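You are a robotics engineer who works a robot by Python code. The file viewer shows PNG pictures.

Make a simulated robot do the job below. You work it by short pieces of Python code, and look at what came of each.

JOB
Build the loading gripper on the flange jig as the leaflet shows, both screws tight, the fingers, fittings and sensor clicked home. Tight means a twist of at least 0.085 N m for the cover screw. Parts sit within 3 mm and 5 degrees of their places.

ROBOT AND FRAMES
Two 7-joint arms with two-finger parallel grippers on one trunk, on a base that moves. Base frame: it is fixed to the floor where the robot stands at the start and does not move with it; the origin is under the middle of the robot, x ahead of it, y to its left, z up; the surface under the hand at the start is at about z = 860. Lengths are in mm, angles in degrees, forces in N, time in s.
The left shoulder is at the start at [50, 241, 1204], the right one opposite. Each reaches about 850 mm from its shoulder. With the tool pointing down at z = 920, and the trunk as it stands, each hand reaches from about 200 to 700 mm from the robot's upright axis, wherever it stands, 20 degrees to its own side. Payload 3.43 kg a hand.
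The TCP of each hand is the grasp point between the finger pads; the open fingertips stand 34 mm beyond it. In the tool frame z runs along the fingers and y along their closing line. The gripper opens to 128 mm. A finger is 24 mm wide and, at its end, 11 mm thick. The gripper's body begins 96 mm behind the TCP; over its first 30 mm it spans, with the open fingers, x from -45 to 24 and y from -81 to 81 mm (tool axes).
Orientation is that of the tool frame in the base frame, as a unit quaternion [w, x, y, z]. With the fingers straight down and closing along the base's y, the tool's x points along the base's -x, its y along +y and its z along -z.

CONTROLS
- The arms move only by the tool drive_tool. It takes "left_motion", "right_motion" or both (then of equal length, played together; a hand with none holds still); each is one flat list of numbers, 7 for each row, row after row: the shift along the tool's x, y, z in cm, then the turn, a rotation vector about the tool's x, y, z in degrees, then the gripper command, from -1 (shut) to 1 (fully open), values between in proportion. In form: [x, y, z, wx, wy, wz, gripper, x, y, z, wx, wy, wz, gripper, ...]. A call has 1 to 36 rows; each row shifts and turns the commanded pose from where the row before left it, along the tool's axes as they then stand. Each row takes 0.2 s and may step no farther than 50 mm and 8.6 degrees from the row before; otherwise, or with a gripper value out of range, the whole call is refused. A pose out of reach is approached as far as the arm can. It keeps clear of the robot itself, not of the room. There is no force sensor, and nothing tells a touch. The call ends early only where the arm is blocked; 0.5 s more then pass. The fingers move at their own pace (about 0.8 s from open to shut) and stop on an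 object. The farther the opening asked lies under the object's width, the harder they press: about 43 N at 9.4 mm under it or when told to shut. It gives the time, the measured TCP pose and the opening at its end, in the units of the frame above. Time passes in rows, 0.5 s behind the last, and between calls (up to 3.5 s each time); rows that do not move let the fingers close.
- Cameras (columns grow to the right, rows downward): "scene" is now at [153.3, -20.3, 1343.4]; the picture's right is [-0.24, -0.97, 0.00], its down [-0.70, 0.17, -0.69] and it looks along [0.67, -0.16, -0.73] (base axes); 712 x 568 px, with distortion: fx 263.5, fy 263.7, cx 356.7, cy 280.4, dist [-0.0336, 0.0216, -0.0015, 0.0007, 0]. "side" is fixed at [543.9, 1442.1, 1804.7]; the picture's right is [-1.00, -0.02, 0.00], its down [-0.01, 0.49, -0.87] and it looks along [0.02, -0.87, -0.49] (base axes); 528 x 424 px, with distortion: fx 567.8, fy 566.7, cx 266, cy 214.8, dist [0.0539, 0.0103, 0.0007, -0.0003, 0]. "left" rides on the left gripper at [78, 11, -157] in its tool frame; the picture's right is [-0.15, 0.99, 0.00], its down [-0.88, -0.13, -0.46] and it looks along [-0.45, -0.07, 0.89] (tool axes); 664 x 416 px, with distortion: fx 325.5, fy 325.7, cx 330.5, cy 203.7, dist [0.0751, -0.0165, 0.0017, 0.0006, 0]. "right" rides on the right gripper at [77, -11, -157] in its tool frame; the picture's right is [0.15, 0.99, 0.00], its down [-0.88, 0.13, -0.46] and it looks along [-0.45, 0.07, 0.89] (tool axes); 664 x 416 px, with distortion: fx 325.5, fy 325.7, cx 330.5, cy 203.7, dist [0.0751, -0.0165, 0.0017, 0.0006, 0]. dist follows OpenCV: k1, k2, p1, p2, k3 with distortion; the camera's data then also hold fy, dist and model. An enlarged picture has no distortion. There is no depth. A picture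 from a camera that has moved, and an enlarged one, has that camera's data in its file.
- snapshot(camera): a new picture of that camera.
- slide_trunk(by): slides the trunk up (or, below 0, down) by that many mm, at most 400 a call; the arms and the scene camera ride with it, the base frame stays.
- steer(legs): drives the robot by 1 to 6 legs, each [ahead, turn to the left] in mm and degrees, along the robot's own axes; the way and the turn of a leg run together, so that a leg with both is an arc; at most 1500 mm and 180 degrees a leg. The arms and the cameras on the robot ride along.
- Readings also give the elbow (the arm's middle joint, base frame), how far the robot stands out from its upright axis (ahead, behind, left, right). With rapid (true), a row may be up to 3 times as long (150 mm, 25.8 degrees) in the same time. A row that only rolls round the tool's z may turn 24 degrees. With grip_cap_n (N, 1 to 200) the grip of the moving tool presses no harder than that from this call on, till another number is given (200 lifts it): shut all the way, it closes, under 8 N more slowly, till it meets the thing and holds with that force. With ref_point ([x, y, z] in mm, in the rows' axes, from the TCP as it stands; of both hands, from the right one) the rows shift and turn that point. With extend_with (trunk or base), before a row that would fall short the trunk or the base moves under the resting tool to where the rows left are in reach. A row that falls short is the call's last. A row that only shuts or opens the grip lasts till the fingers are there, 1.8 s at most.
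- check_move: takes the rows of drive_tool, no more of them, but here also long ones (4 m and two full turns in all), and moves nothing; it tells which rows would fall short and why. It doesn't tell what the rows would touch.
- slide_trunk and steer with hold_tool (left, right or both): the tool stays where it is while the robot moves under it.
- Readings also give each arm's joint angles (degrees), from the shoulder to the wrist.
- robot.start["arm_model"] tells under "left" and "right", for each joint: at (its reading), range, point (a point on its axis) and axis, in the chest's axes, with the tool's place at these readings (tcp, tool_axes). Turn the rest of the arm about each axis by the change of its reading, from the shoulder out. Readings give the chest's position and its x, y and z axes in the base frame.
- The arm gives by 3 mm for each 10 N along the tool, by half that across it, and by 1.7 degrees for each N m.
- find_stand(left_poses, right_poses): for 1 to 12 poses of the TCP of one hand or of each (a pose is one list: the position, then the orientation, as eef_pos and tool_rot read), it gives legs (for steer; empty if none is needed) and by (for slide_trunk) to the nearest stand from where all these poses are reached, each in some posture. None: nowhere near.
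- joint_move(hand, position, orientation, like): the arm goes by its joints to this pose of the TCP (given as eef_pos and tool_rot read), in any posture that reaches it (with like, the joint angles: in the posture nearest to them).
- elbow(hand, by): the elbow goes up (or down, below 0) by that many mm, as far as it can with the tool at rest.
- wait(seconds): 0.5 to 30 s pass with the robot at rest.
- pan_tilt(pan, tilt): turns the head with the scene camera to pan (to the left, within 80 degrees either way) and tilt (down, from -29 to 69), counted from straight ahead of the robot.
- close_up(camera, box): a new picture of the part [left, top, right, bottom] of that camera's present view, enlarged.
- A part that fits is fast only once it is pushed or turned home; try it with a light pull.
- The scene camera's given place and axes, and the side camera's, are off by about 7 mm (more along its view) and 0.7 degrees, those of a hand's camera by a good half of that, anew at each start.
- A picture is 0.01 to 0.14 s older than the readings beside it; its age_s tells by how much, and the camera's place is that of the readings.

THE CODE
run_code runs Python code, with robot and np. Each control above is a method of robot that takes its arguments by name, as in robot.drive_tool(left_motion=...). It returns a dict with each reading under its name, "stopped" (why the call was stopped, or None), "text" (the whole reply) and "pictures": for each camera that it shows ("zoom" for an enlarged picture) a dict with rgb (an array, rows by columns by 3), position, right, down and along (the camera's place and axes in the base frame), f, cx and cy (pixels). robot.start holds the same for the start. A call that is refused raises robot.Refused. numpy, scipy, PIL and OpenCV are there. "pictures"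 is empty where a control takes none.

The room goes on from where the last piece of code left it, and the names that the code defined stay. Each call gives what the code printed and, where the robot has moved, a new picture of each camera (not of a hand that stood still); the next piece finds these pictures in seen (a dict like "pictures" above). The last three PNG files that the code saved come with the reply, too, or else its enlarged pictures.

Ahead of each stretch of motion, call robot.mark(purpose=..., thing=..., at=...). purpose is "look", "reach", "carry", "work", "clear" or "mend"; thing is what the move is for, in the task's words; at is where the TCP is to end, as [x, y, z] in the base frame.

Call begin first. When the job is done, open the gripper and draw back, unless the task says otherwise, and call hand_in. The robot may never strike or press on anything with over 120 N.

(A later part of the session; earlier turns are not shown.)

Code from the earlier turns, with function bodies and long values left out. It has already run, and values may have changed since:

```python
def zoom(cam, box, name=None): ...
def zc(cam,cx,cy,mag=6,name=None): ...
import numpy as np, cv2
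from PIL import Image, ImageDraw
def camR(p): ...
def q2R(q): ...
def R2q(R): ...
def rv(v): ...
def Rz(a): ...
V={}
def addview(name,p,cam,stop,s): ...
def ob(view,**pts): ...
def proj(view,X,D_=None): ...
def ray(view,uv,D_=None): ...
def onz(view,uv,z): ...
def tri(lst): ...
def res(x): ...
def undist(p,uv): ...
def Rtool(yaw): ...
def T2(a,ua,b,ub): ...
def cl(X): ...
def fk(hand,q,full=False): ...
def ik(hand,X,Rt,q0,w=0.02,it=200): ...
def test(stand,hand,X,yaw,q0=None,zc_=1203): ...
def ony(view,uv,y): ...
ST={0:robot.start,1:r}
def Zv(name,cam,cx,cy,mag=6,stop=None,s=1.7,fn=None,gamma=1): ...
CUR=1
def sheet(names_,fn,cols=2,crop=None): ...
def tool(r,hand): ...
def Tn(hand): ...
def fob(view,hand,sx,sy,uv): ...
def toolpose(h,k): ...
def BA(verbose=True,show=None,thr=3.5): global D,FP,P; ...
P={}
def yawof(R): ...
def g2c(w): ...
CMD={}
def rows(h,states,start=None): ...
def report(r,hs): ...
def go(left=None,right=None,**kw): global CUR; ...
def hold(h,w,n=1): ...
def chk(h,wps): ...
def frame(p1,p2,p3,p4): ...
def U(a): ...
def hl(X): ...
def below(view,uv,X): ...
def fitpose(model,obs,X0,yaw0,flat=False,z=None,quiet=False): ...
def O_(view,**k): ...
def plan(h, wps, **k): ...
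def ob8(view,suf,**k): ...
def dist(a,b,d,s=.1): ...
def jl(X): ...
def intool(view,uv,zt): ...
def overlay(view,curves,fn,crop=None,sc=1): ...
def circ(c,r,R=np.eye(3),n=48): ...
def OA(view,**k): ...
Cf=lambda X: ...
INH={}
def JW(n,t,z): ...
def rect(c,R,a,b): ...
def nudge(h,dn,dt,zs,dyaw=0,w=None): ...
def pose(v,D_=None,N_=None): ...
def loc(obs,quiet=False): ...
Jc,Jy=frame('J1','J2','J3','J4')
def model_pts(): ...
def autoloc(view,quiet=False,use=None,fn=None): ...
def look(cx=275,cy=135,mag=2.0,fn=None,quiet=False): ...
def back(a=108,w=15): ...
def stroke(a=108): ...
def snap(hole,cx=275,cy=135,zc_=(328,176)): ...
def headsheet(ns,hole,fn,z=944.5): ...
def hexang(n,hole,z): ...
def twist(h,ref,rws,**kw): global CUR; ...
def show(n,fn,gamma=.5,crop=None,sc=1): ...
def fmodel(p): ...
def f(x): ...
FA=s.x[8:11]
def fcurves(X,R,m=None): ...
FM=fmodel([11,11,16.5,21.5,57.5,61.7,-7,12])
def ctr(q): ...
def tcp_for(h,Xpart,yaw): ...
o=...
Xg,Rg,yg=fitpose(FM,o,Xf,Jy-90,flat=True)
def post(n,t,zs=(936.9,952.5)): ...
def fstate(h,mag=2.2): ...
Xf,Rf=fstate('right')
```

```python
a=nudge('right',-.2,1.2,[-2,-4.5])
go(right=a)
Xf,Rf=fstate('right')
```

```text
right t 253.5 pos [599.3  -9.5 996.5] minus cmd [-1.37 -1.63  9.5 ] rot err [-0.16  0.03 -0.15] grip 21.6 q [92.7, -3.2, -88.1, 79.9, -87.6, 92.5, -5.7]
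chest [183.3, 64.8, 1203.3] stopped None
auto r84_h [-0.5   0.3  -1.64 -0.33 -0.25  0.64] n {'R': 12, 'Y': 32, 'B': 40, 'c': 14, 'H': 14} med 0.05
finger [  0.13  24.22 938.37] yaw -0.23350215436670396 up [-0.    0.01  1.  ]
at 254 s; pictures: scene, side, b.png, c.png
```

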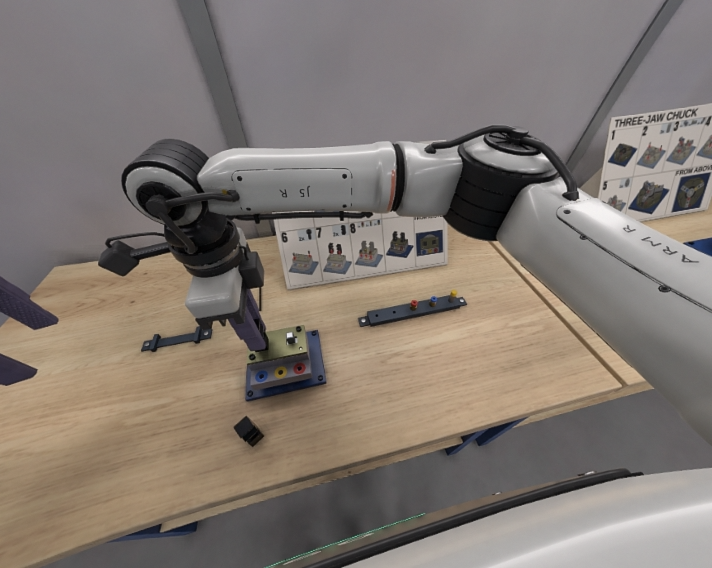

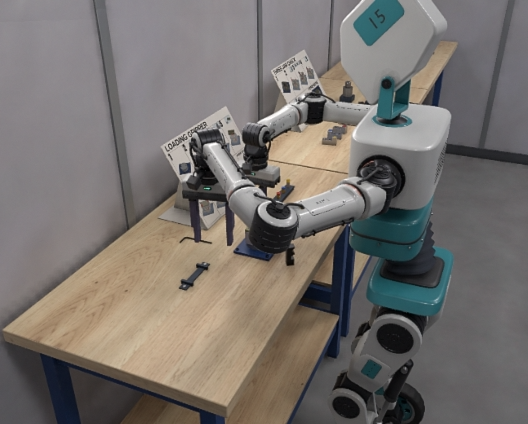

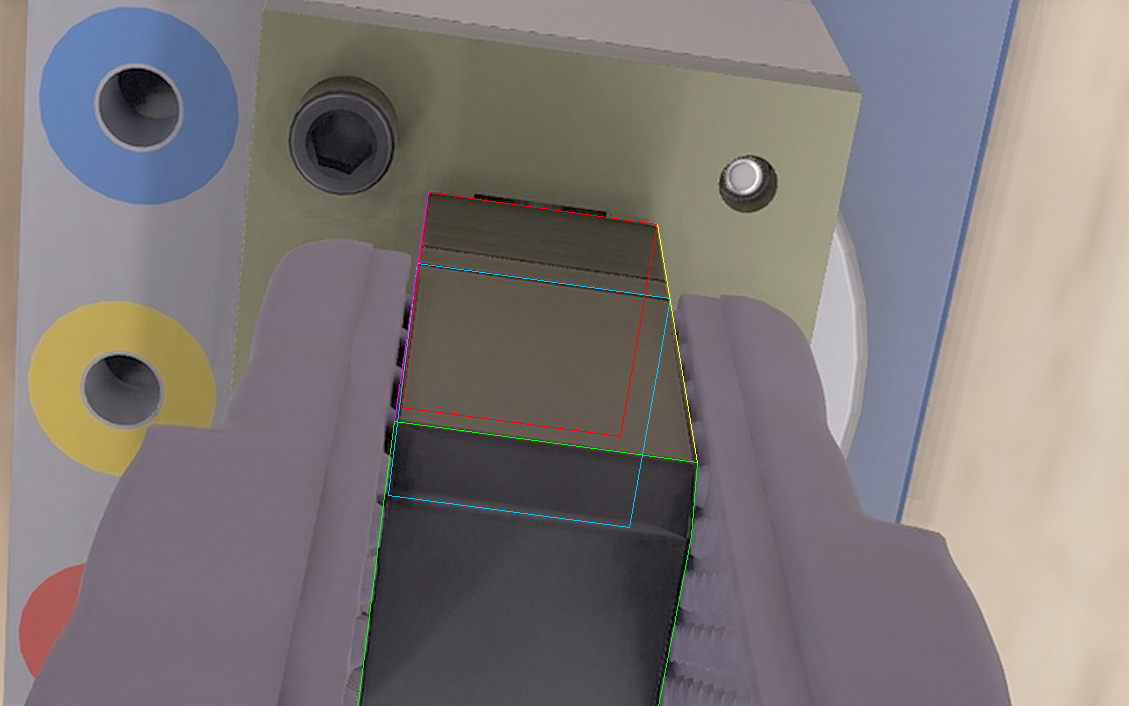

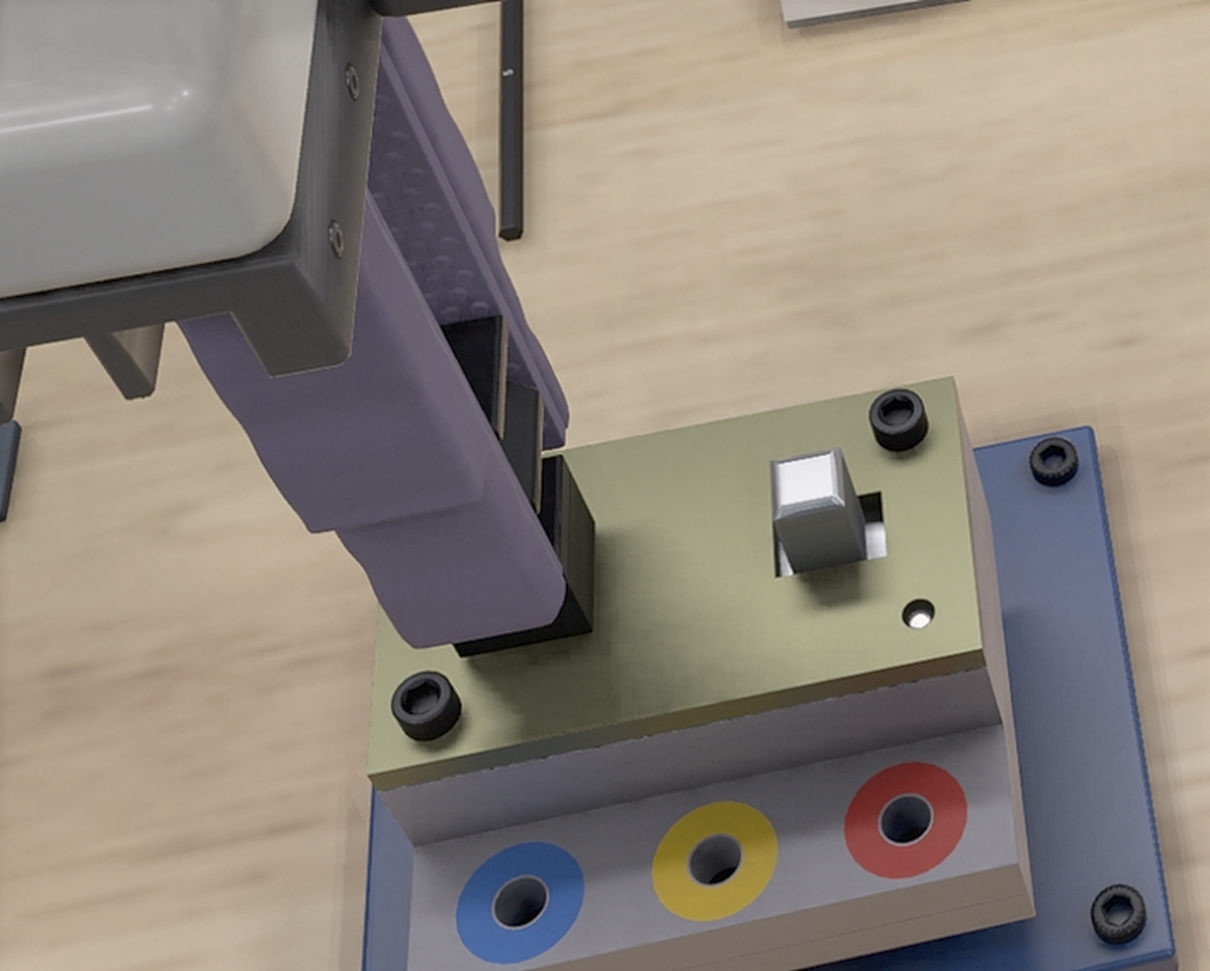

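```python
go(right=nudge('right',0,0,[4,8,10.5]))
Xf,Rf=fstate('right')
print('plate check', proj('d%d_j'%CUR,P['J4']))
```

```text
right t 254.4 pos [601.3  -8.  996.1] minus cmd [ 0.63 -0.13 -1.4 ] rot err [0.07 0.32 0.01] grip 21.6 q [92.8, -3.3, -87.9, 79.7, -87.3, 92.5, -5.9]
chest [185.1, 65.2, 1202.7] stopped None
auto r85_h [-1.51  0.71 -0.7  -0.41 -0.41  0.54] n {'R': 12, 'Y': 31, 'B': 40, 'c': 13, 'H': 13} med 0.06
finger [  0.13  26.44 938.91] yaw -0.17887421134531678 up [-0.    0.01  1.  ]
plate check [1122.42  908.87]
at 254 s; pictures: scene, side, b.png, c.png
```

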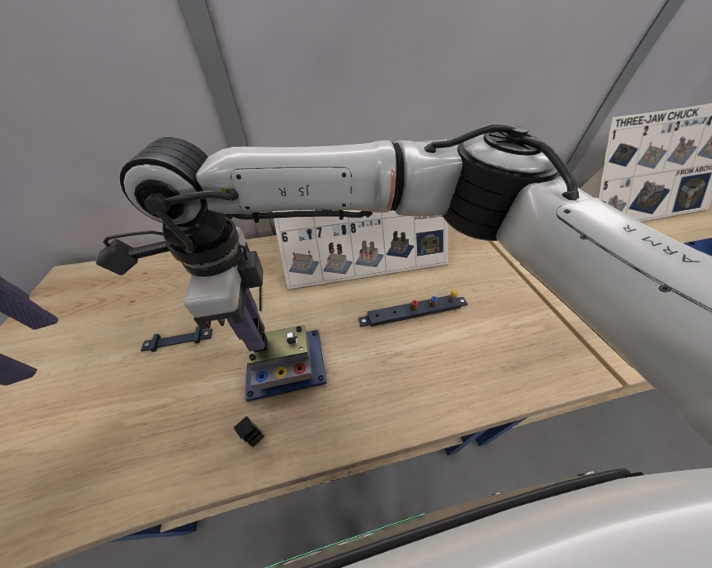

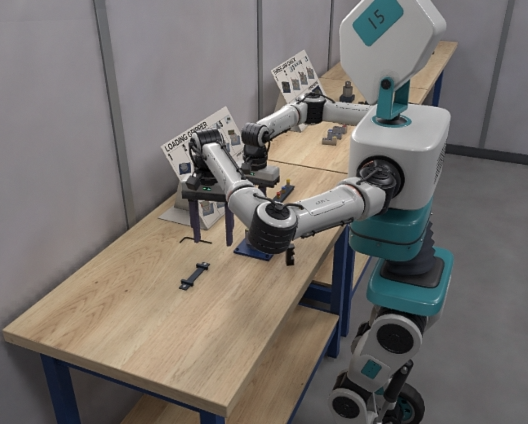

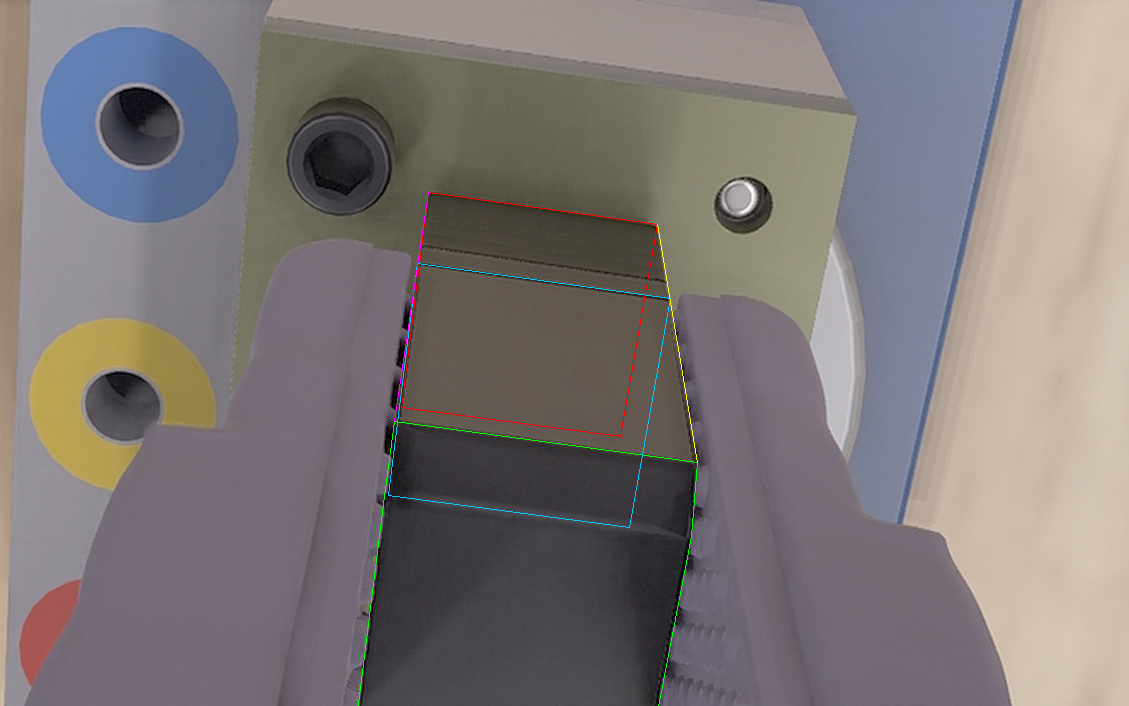

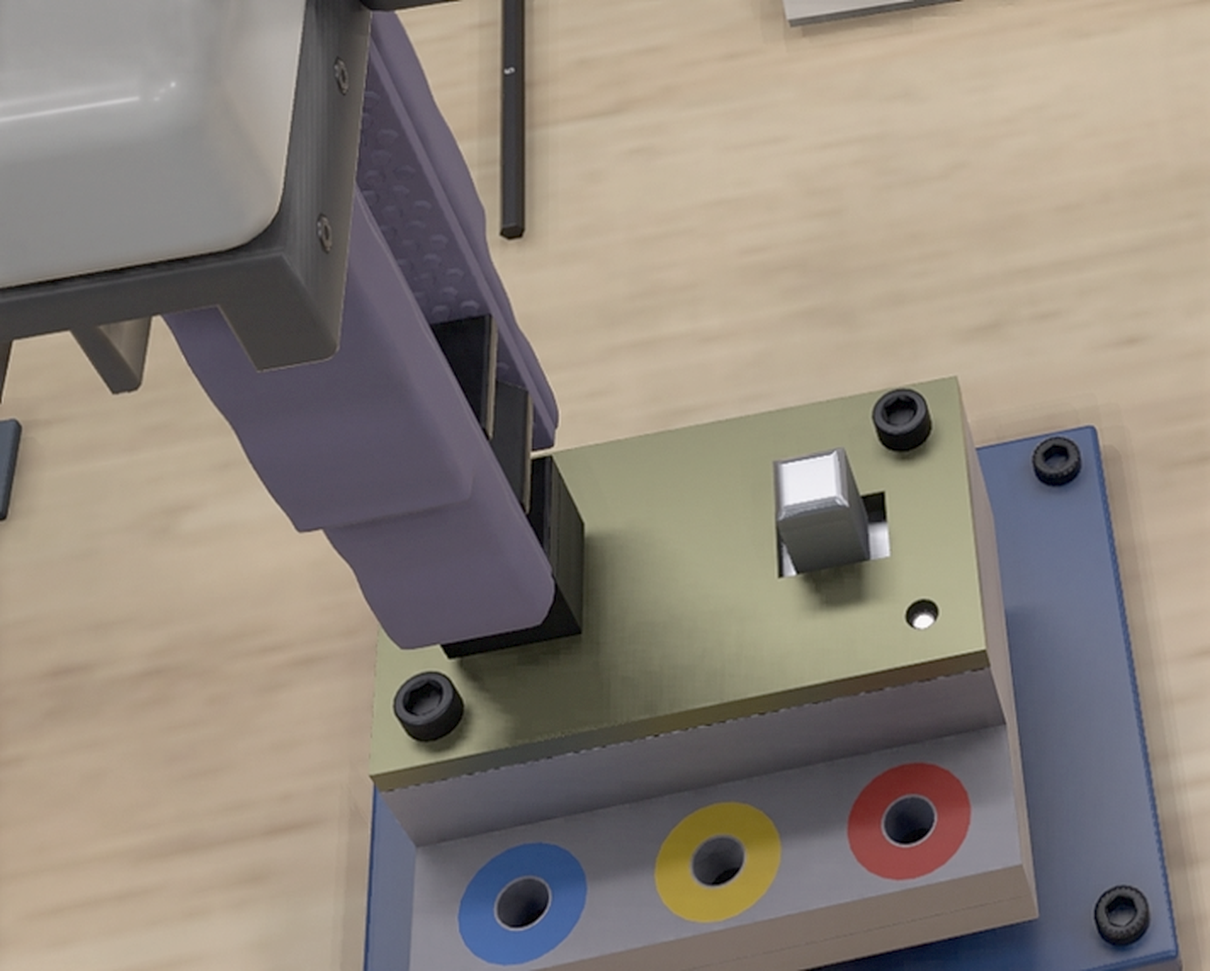

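```python
go(right=nudge('right',0,-.3,[2.5]))
Xf,Rf=fstate('right')
a=V['d85_j']['p']['rgb'].astype(float); b=V['d86_j']['p']['rgb'].astype(float)
Image.fromarray(np.clip(128+2*(b-a),0,255).astype('u1')).resize((1210,965)).save('a.png')
```

```text
right t 255.1 pos [601.8  -8.3 996.6] minus cmd [ 1.24 -0.16 -3.4 ] rot err [0.13 0.22 0.01] grip 21.6 q [92.9, -3.1, -87.8, 80.1, -87.4, 92.5, -5.7]
chest [185.4, 64.9, 1202.9] stopped None
auto r86_h [-1.77  2.05 -1.49 -1.44 -0.1   0.52] n {'R': 12, 'Y': 31, 'B': 40, 'c': 11, 'H': 13} med 0.06
finger [  0.13  26.54 938.63] yaw -0.20654544363635807 up [0.   0.02 1.  ]
at 255 s; pictures: scene, side, b.png, c.png, a.png
```

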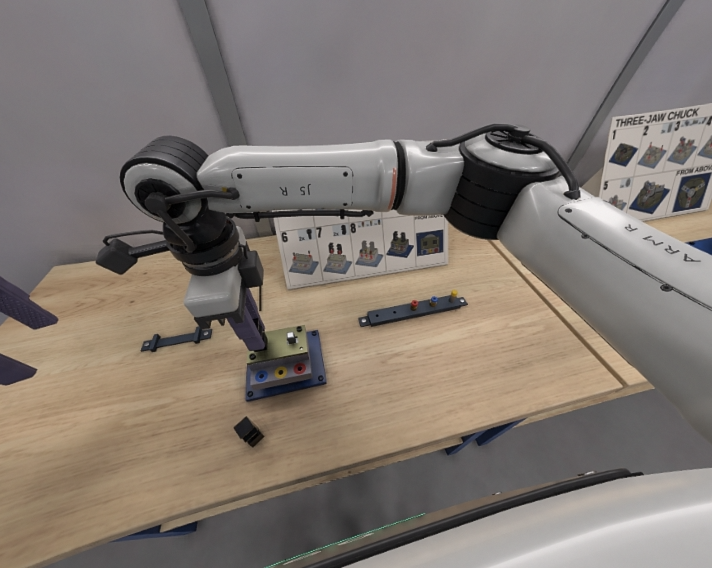

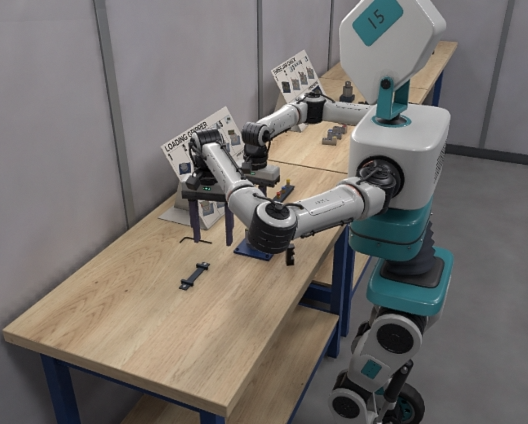

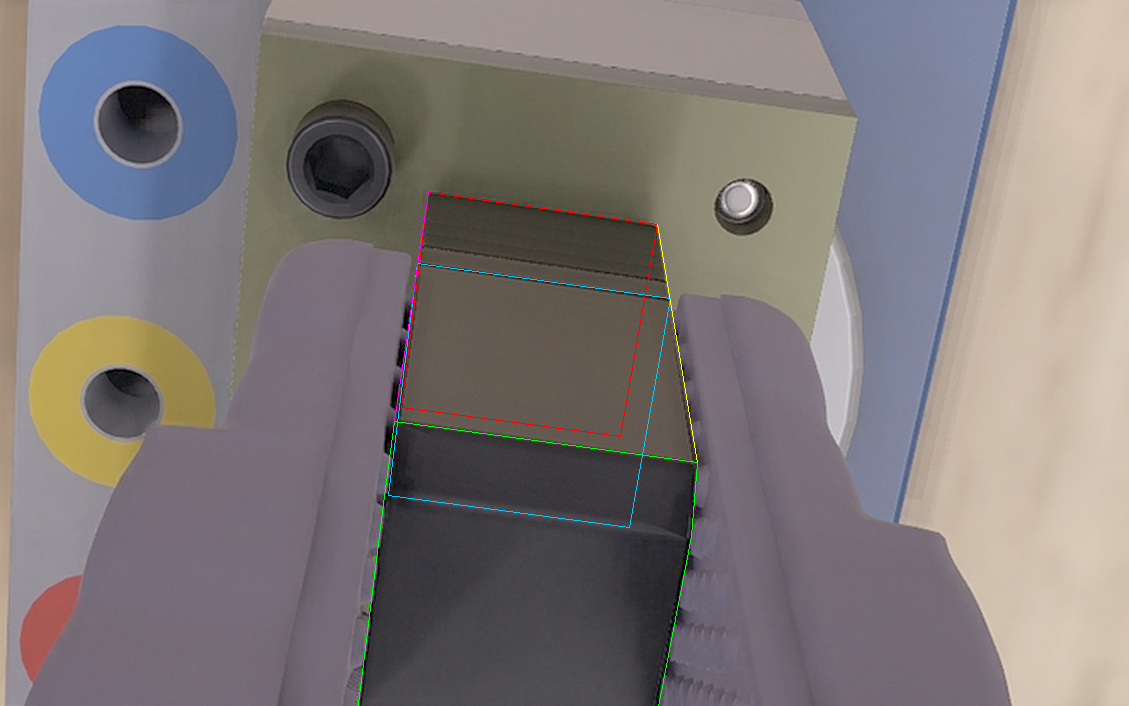

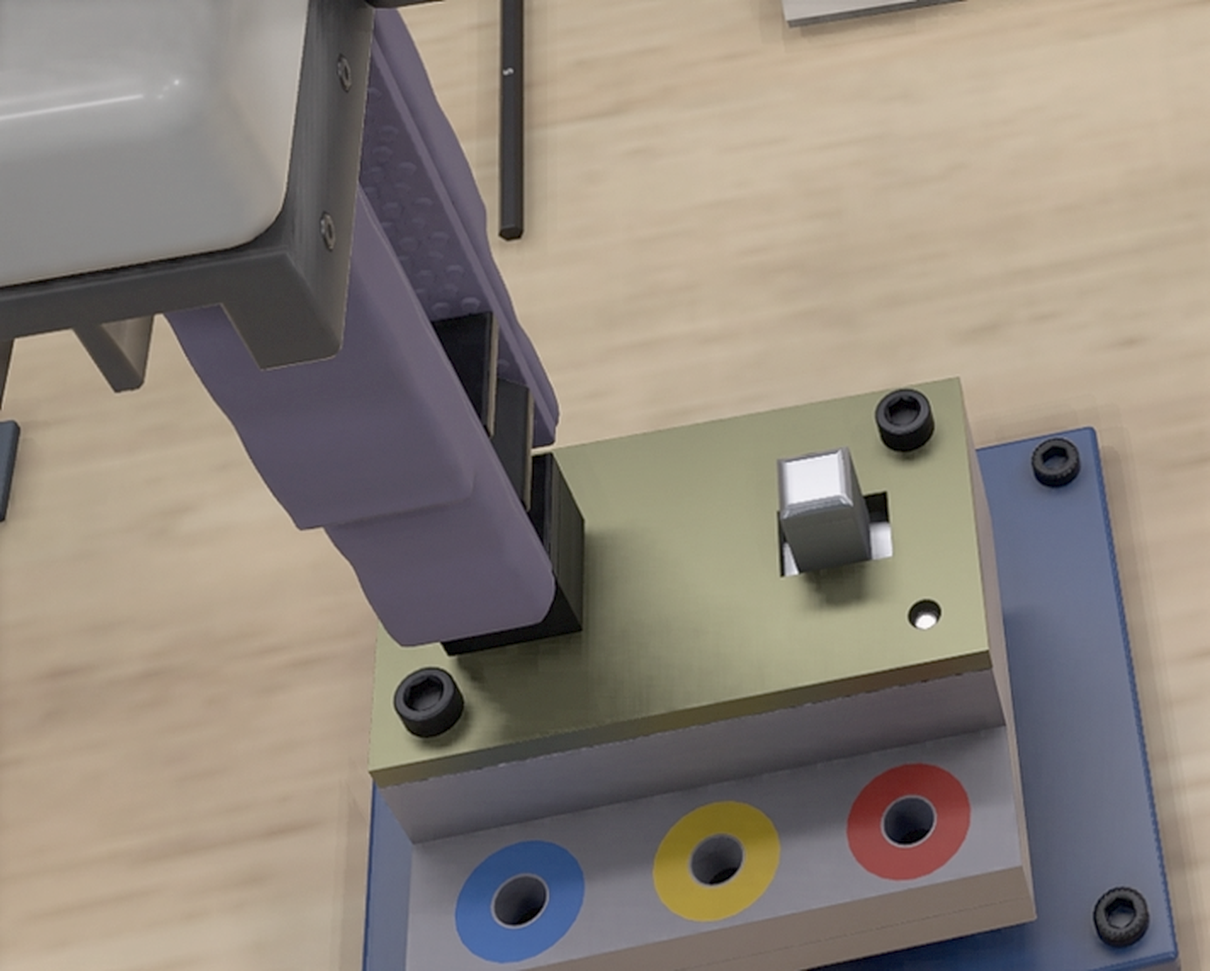

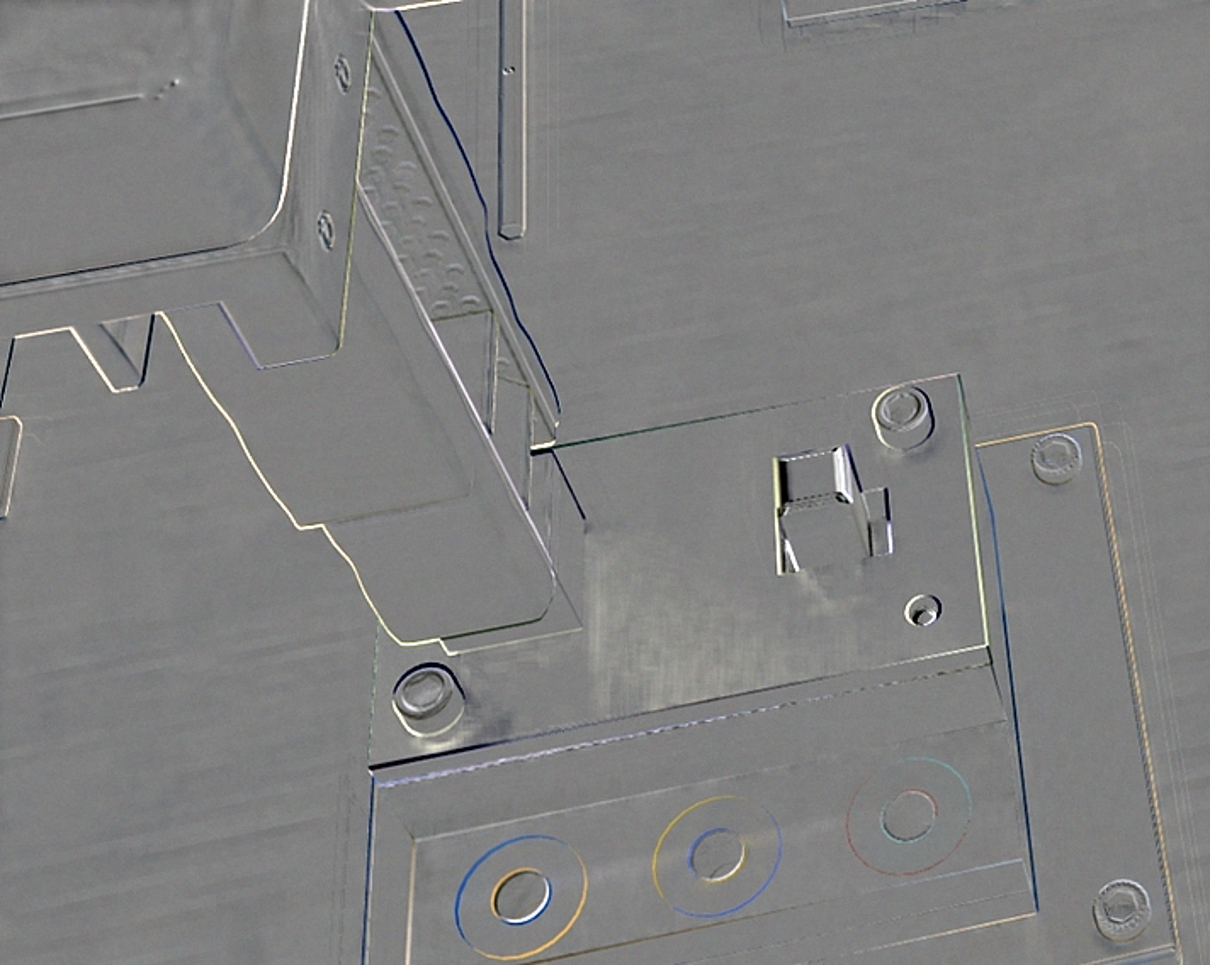

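```python
Zv('d86_rack','scene',433,300,6,fn='a.png',gamma=.8)
Zv('d86_leaf','scene',385,250,6,fn='b.png')
Zv('s86_rack','side',287,190,6,s=2,fn='c.png')
```

```text
at 255 s; pictures: a.png, b.png, c.png
```

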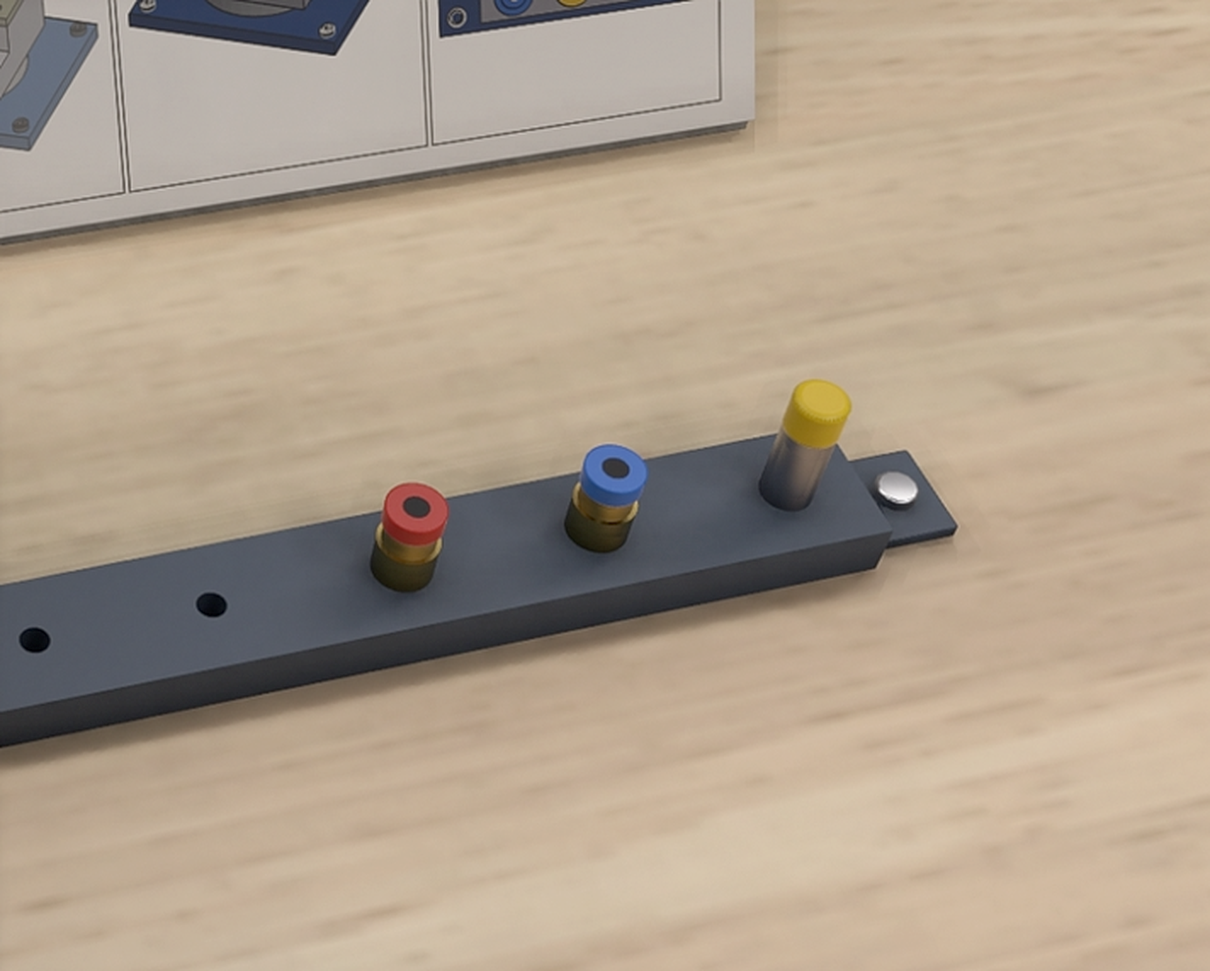

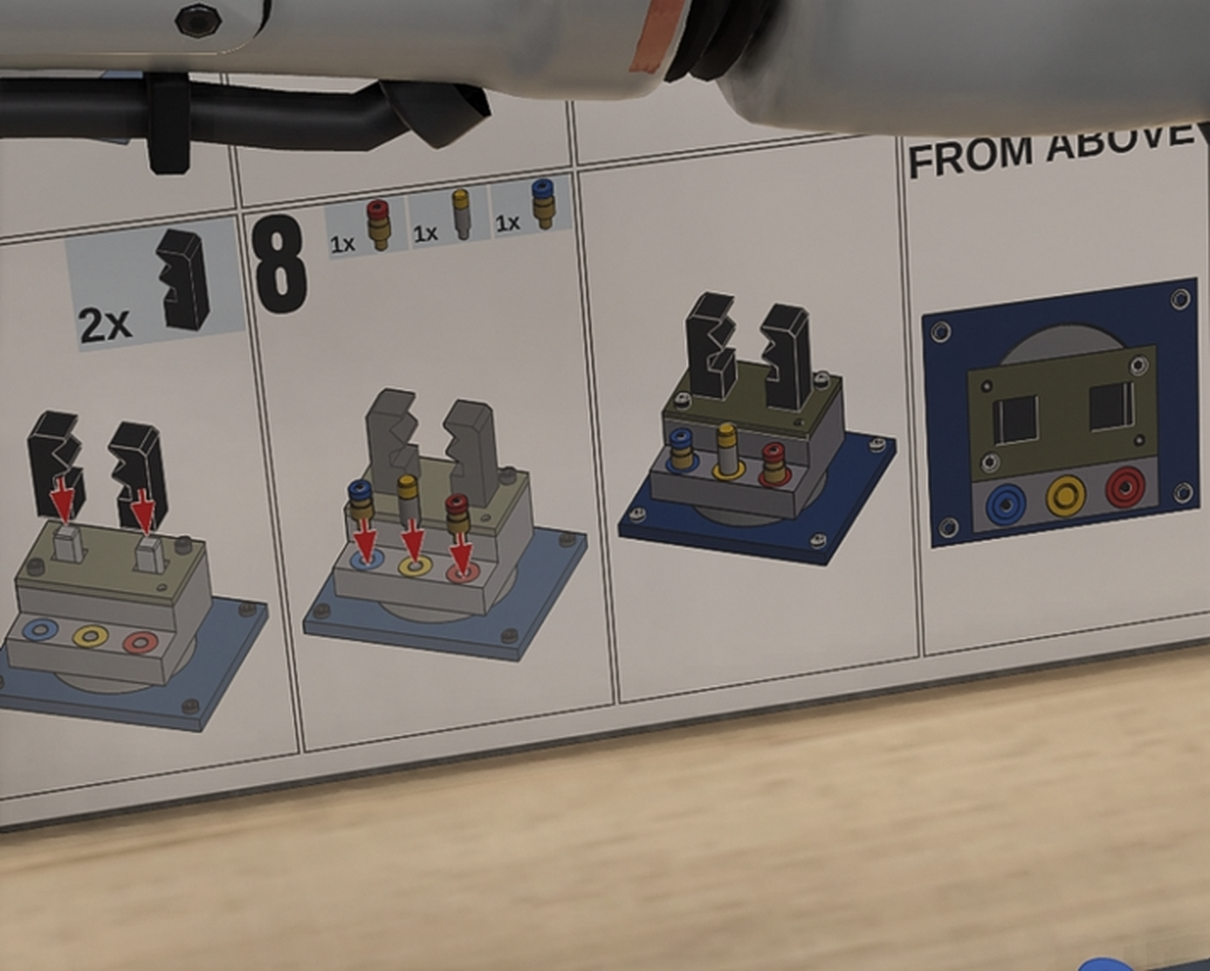

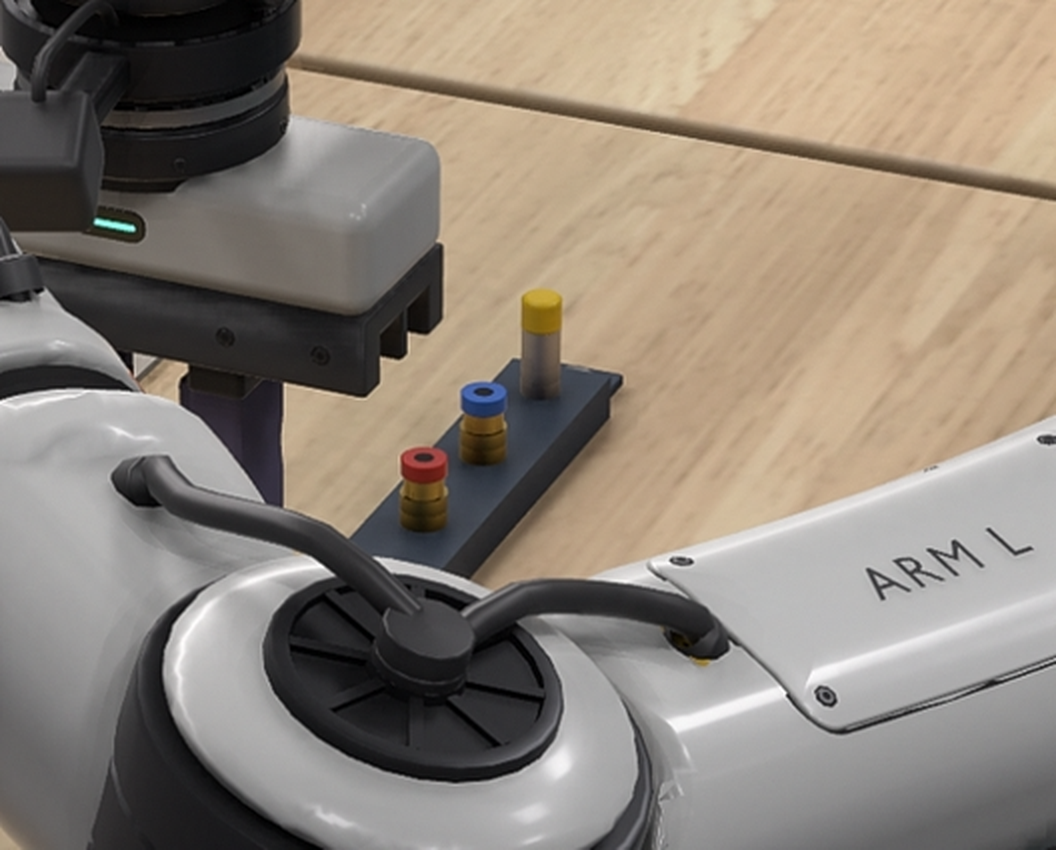

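```python
from scipy.spatial import cKDTree
def cloud(w):
    g=lambda a,b,st=8: np.linspace(a,b,max(2,int((b-a)/st)+1))
    def box(x,y,z):
        p=np.array(np.meshgrid(g(*x),g(*y),g(*z))).reshape(3,-1).T; return p
    return np.vstack([box((-45,26),(-102,102),(-165,-96)),box((-50,50),(-50,50),(-350,-165)),box((55,112),(-35,35),(-200,-135)),box((-12,12),(w/2,w/2+11),(8,34)),box((-12,12),(-w/2-11,-w/2),(8,34)),box((-13,13),(w/2,w/2+24),(-96,8)),box((-13,13),(-w/2-24,-w/2),(-96,8))])
def wc(q): return np.array(q[:3])+cloud(q[4])@Rtool(q[3]).T
def gap(sl,sr):
    n=max(len(sl),len(sr)); return np.round([cKDTree(wc(sl[min(i,len(sl)-1)])).query(wc(sr[min(i,len(sr)-1)]))[0].min() for i in range(n)])
def boxpts(n,t,z): return np.array([JW(a,b,c) for a in np.linspace(*n,8) for b in np.linspace(*t,8) for c in np.linspace(*z,14)])
BL=boxpts((-11,11),(13,37.5),(938,1000)); BR=boxpts((-11,11),(-37.5,-13),(938,1000))
def clr(s,pts): return np.round([cKDTree(wc(q)).query(pts)[0].min() for q in s])
c=CMD['right']; st=dict(c,X=c['X']-0.5*U(Jy+90)+np.array([0,0,-5]),w=40)
GR=JW(59.8-4,-286.0,873+4+34); yF=Jy
wr=[(*st['X'][:2],1046,c['yaw'],40,25),(*JW(25,-100,1046),-82,28),(*GR[:2],975,yF,28),(*GR,yF,28,18)]
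sr=plan('right',wr,start=st,blend=25)
GA=np.array([FA[0],FA[1],859.7+22+34]); yA=FA[2]-180
wl=[(GA[0],GA[1],1000,yA,46),(*GA,yA,46,20)]
sl=plan('left',wl,blend=30)
chk('right',wr); chk('left',wl)
print(len(sr),len(sl)); print(gap(sl,sr)); print(clr(sr,BL)); print(clr(sl,BL))
print(np.round([[*jl(q[:3]),q[3],q[4]] for q in sr],1)); print(np.round([[*jl(q[:3]),q[3],q[4]] for q in sl],1))
```

```text
every row is in reach
every row is in reach
19 20
[ 83.  67.  62.  57.  61.  73.  82.  84.  92. 110. 133. 155. 162. 173. 180. 180. 179. 179. 179. 179.]
[  8.   8.  11.  16.  39.  67.  93. 114. 132. 153. 161. 168. 180. 192. 202. 204. 200. 198. 198.]
[225. 213. 194. 174. 154. 136. 119. 103.  89.  78.  69.  65.  64.  65.  67.  69.  62.  44.  29.  23.]
[[   0.9   26.  1006.5 -113.5   40. ]
 [   1.    25.6 1028.9 -113.4   40. ]
 [   3.6   11.8 1045.  -110.    28. ]
 [   7.4   -8.3 1046.  -104.9   28. ]
 [  12.9  -37.  1046.   -97.8   28. ]
 [  18.9  -68.2 1046.   -90.    28. ]
 [  24.5  -98.  1044.1  -82.1   28. ]
 [  29.  -124.  1036.9  -74.3   28. ]
 [  33.  -148.4 1027.5  -66.5   28. ]
 [  37.1 -172.8 1018.2  -58.7   28. ]
 [  41.1 -197.2 1008.9  -50.9   28. ]
 [  45.1 -221.6  999.6  -43.1   28. ]
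 [  49.1 -245.7  990.4  -35.4   28. ]
 [  52.1 -263.7  983.5  -29.6   28. ]
 [  54.5 -278.3  973.5  -25.    28. ]
 [  55.8 -285.9  953.1  -22.5   28. ]
 [  55.8 -286.   935.8  -22.5   28. ]
 [  55.8 -286.   919.   -22.5   28. ]
 [  55.8 -286.   911.   -22.5   28. ]]
[[  -1.   279.7 1068.5  -97.6   46. ]
 [  -6.4  269.3 1065.3  -92.6   46. ]
 [ -14.5  253.8 1060.6  -85.1   46. ]
 [ -23.2  237.1 1055.4  -77.    46. ]
 [ -31.8  220.4 1050.3  -68.9   46. ]
 [ -40.5  203.7 1045.2  -60.8   46. ]
 [ -49.2  187.  1040.1  -52.7   46. ]
 [ -57.9  170.3 1035.   -44.6   46. ]
 [ -66.6  153.6 1029.9  -36.5   46. ]
 [ -75.2  136.9 1024.8  -28.5   46. ]
 [ -83.9  120.2 1019.6  -20.4   46. ]
 [ -92.6  103.5 1014.5  -12.3   46. ]
 [-100.6   88.1 1009.8   -4.8   46. ]
 [-106.2   77.3 1006.2    0.4   46. ]
 [-111.4   67.3 1000.     5.2   46. ]
 [-116.3   57.8  984.     9.8   46. ]
 [-117.2   56.1  962.9   10.7   46. ]
 [-117.2   56.1  943.2   10.7   46. ]
 [-117.2   56.1  924.2   10.7   46. ]
 [-117.2   56.1  915.7   10.7   46. ]]
at 255 s; pictures: scene, side
```

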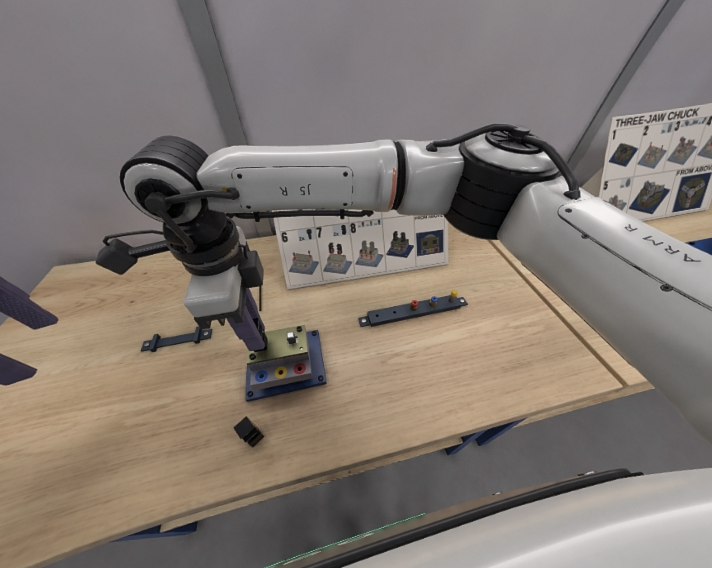

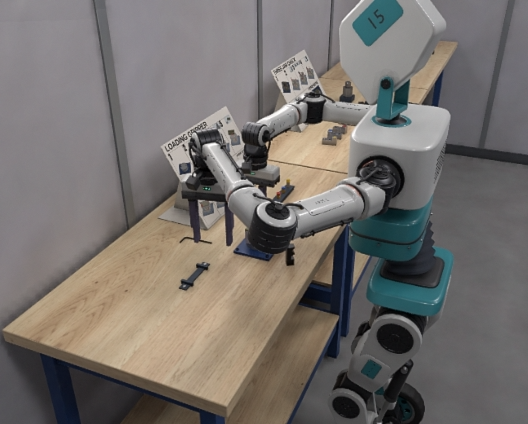

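```python
robot.mark(purpose='clear',thing='first black finger',at=[float(st['X'][0]),float(st['X'][1]),1046.])
go(right=[[*(st['X']+[0,0,2]),c['yaw'],0],[*st['X'],c['yaw'],0],[*st['X'],c['yaw'],40]])
sr=plan('right',wr,blend=25); sr[:4,4]=40
GA[2]=859.7+25+34; wl=[(GA[0],GA[1],1000,yA,46),(*GA,yA,46,20)]; sl=plan('left',wl,blend=30)
sl=np.vstack([hold('left',CMD['left']['w']),sl]); sl[:2,4]=46
if ST[CUR]['right_grip_width']>36:
    robot.mark(purpose='reach',thing='second black finger (left hand) and red fitting (right hand)',at=[float(x) for x in GA])
    go(left=sl,right=sr)
    Zv('l%d_f'%CUR,'left',335,175,3,gamma=.6); overlay('l%d_f'%CUR,fcurves(np.array([*FA[:2],859.7]),Rz(FA[2])),'a.png')
    Zv('r%d_f'%CUR,'right',332,165,5,gamma=.7); overlay('r%d_f'%CUR,[circ(P['FR'],6.5),circ(JW(59.8,-286,873),7)],'b.png')
    Zv('d%d_j'%CUR,'scene',275,350,5,fn='c.png',gamma=.7)
```

```text
right t 256.2 pos [601.1  -8.8 995.8] minus cmd [ 0.74 -0.19  0.8 ] rot err [-0.13 -0.22  0.01] grip 39.8 q [92.8, -3.1, -87.9, 80.2, -87.7, 92.2, -5.6]
chest [184.9, 65.1, 1203.1] stopped None
left t 261.0 pos [502.   66.9 917.5] minus cmd [-0.79  2.46 -1.2 ] rot err [ 0.    0.   -0.23] grip 46.2 q [85.8, 38.9, -99.8, 133.4, 79.1, -83.3, 128.4]
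right t 261.0 pos [ 531.9 -317.4  910.1] minus cmd [ 0.3   0.46 -0.9 ] rot err [-0.02 -0.11 -0.33] grip 27.5 q [79.1, 46.2, -87.7, 100.0, -98.5, 85.8, -125.9]
chest [184.1, 65.5, 1214.3] stopped None
at 261 s; pictures: scene, right, left, side, a.png, b.png, c.png
```

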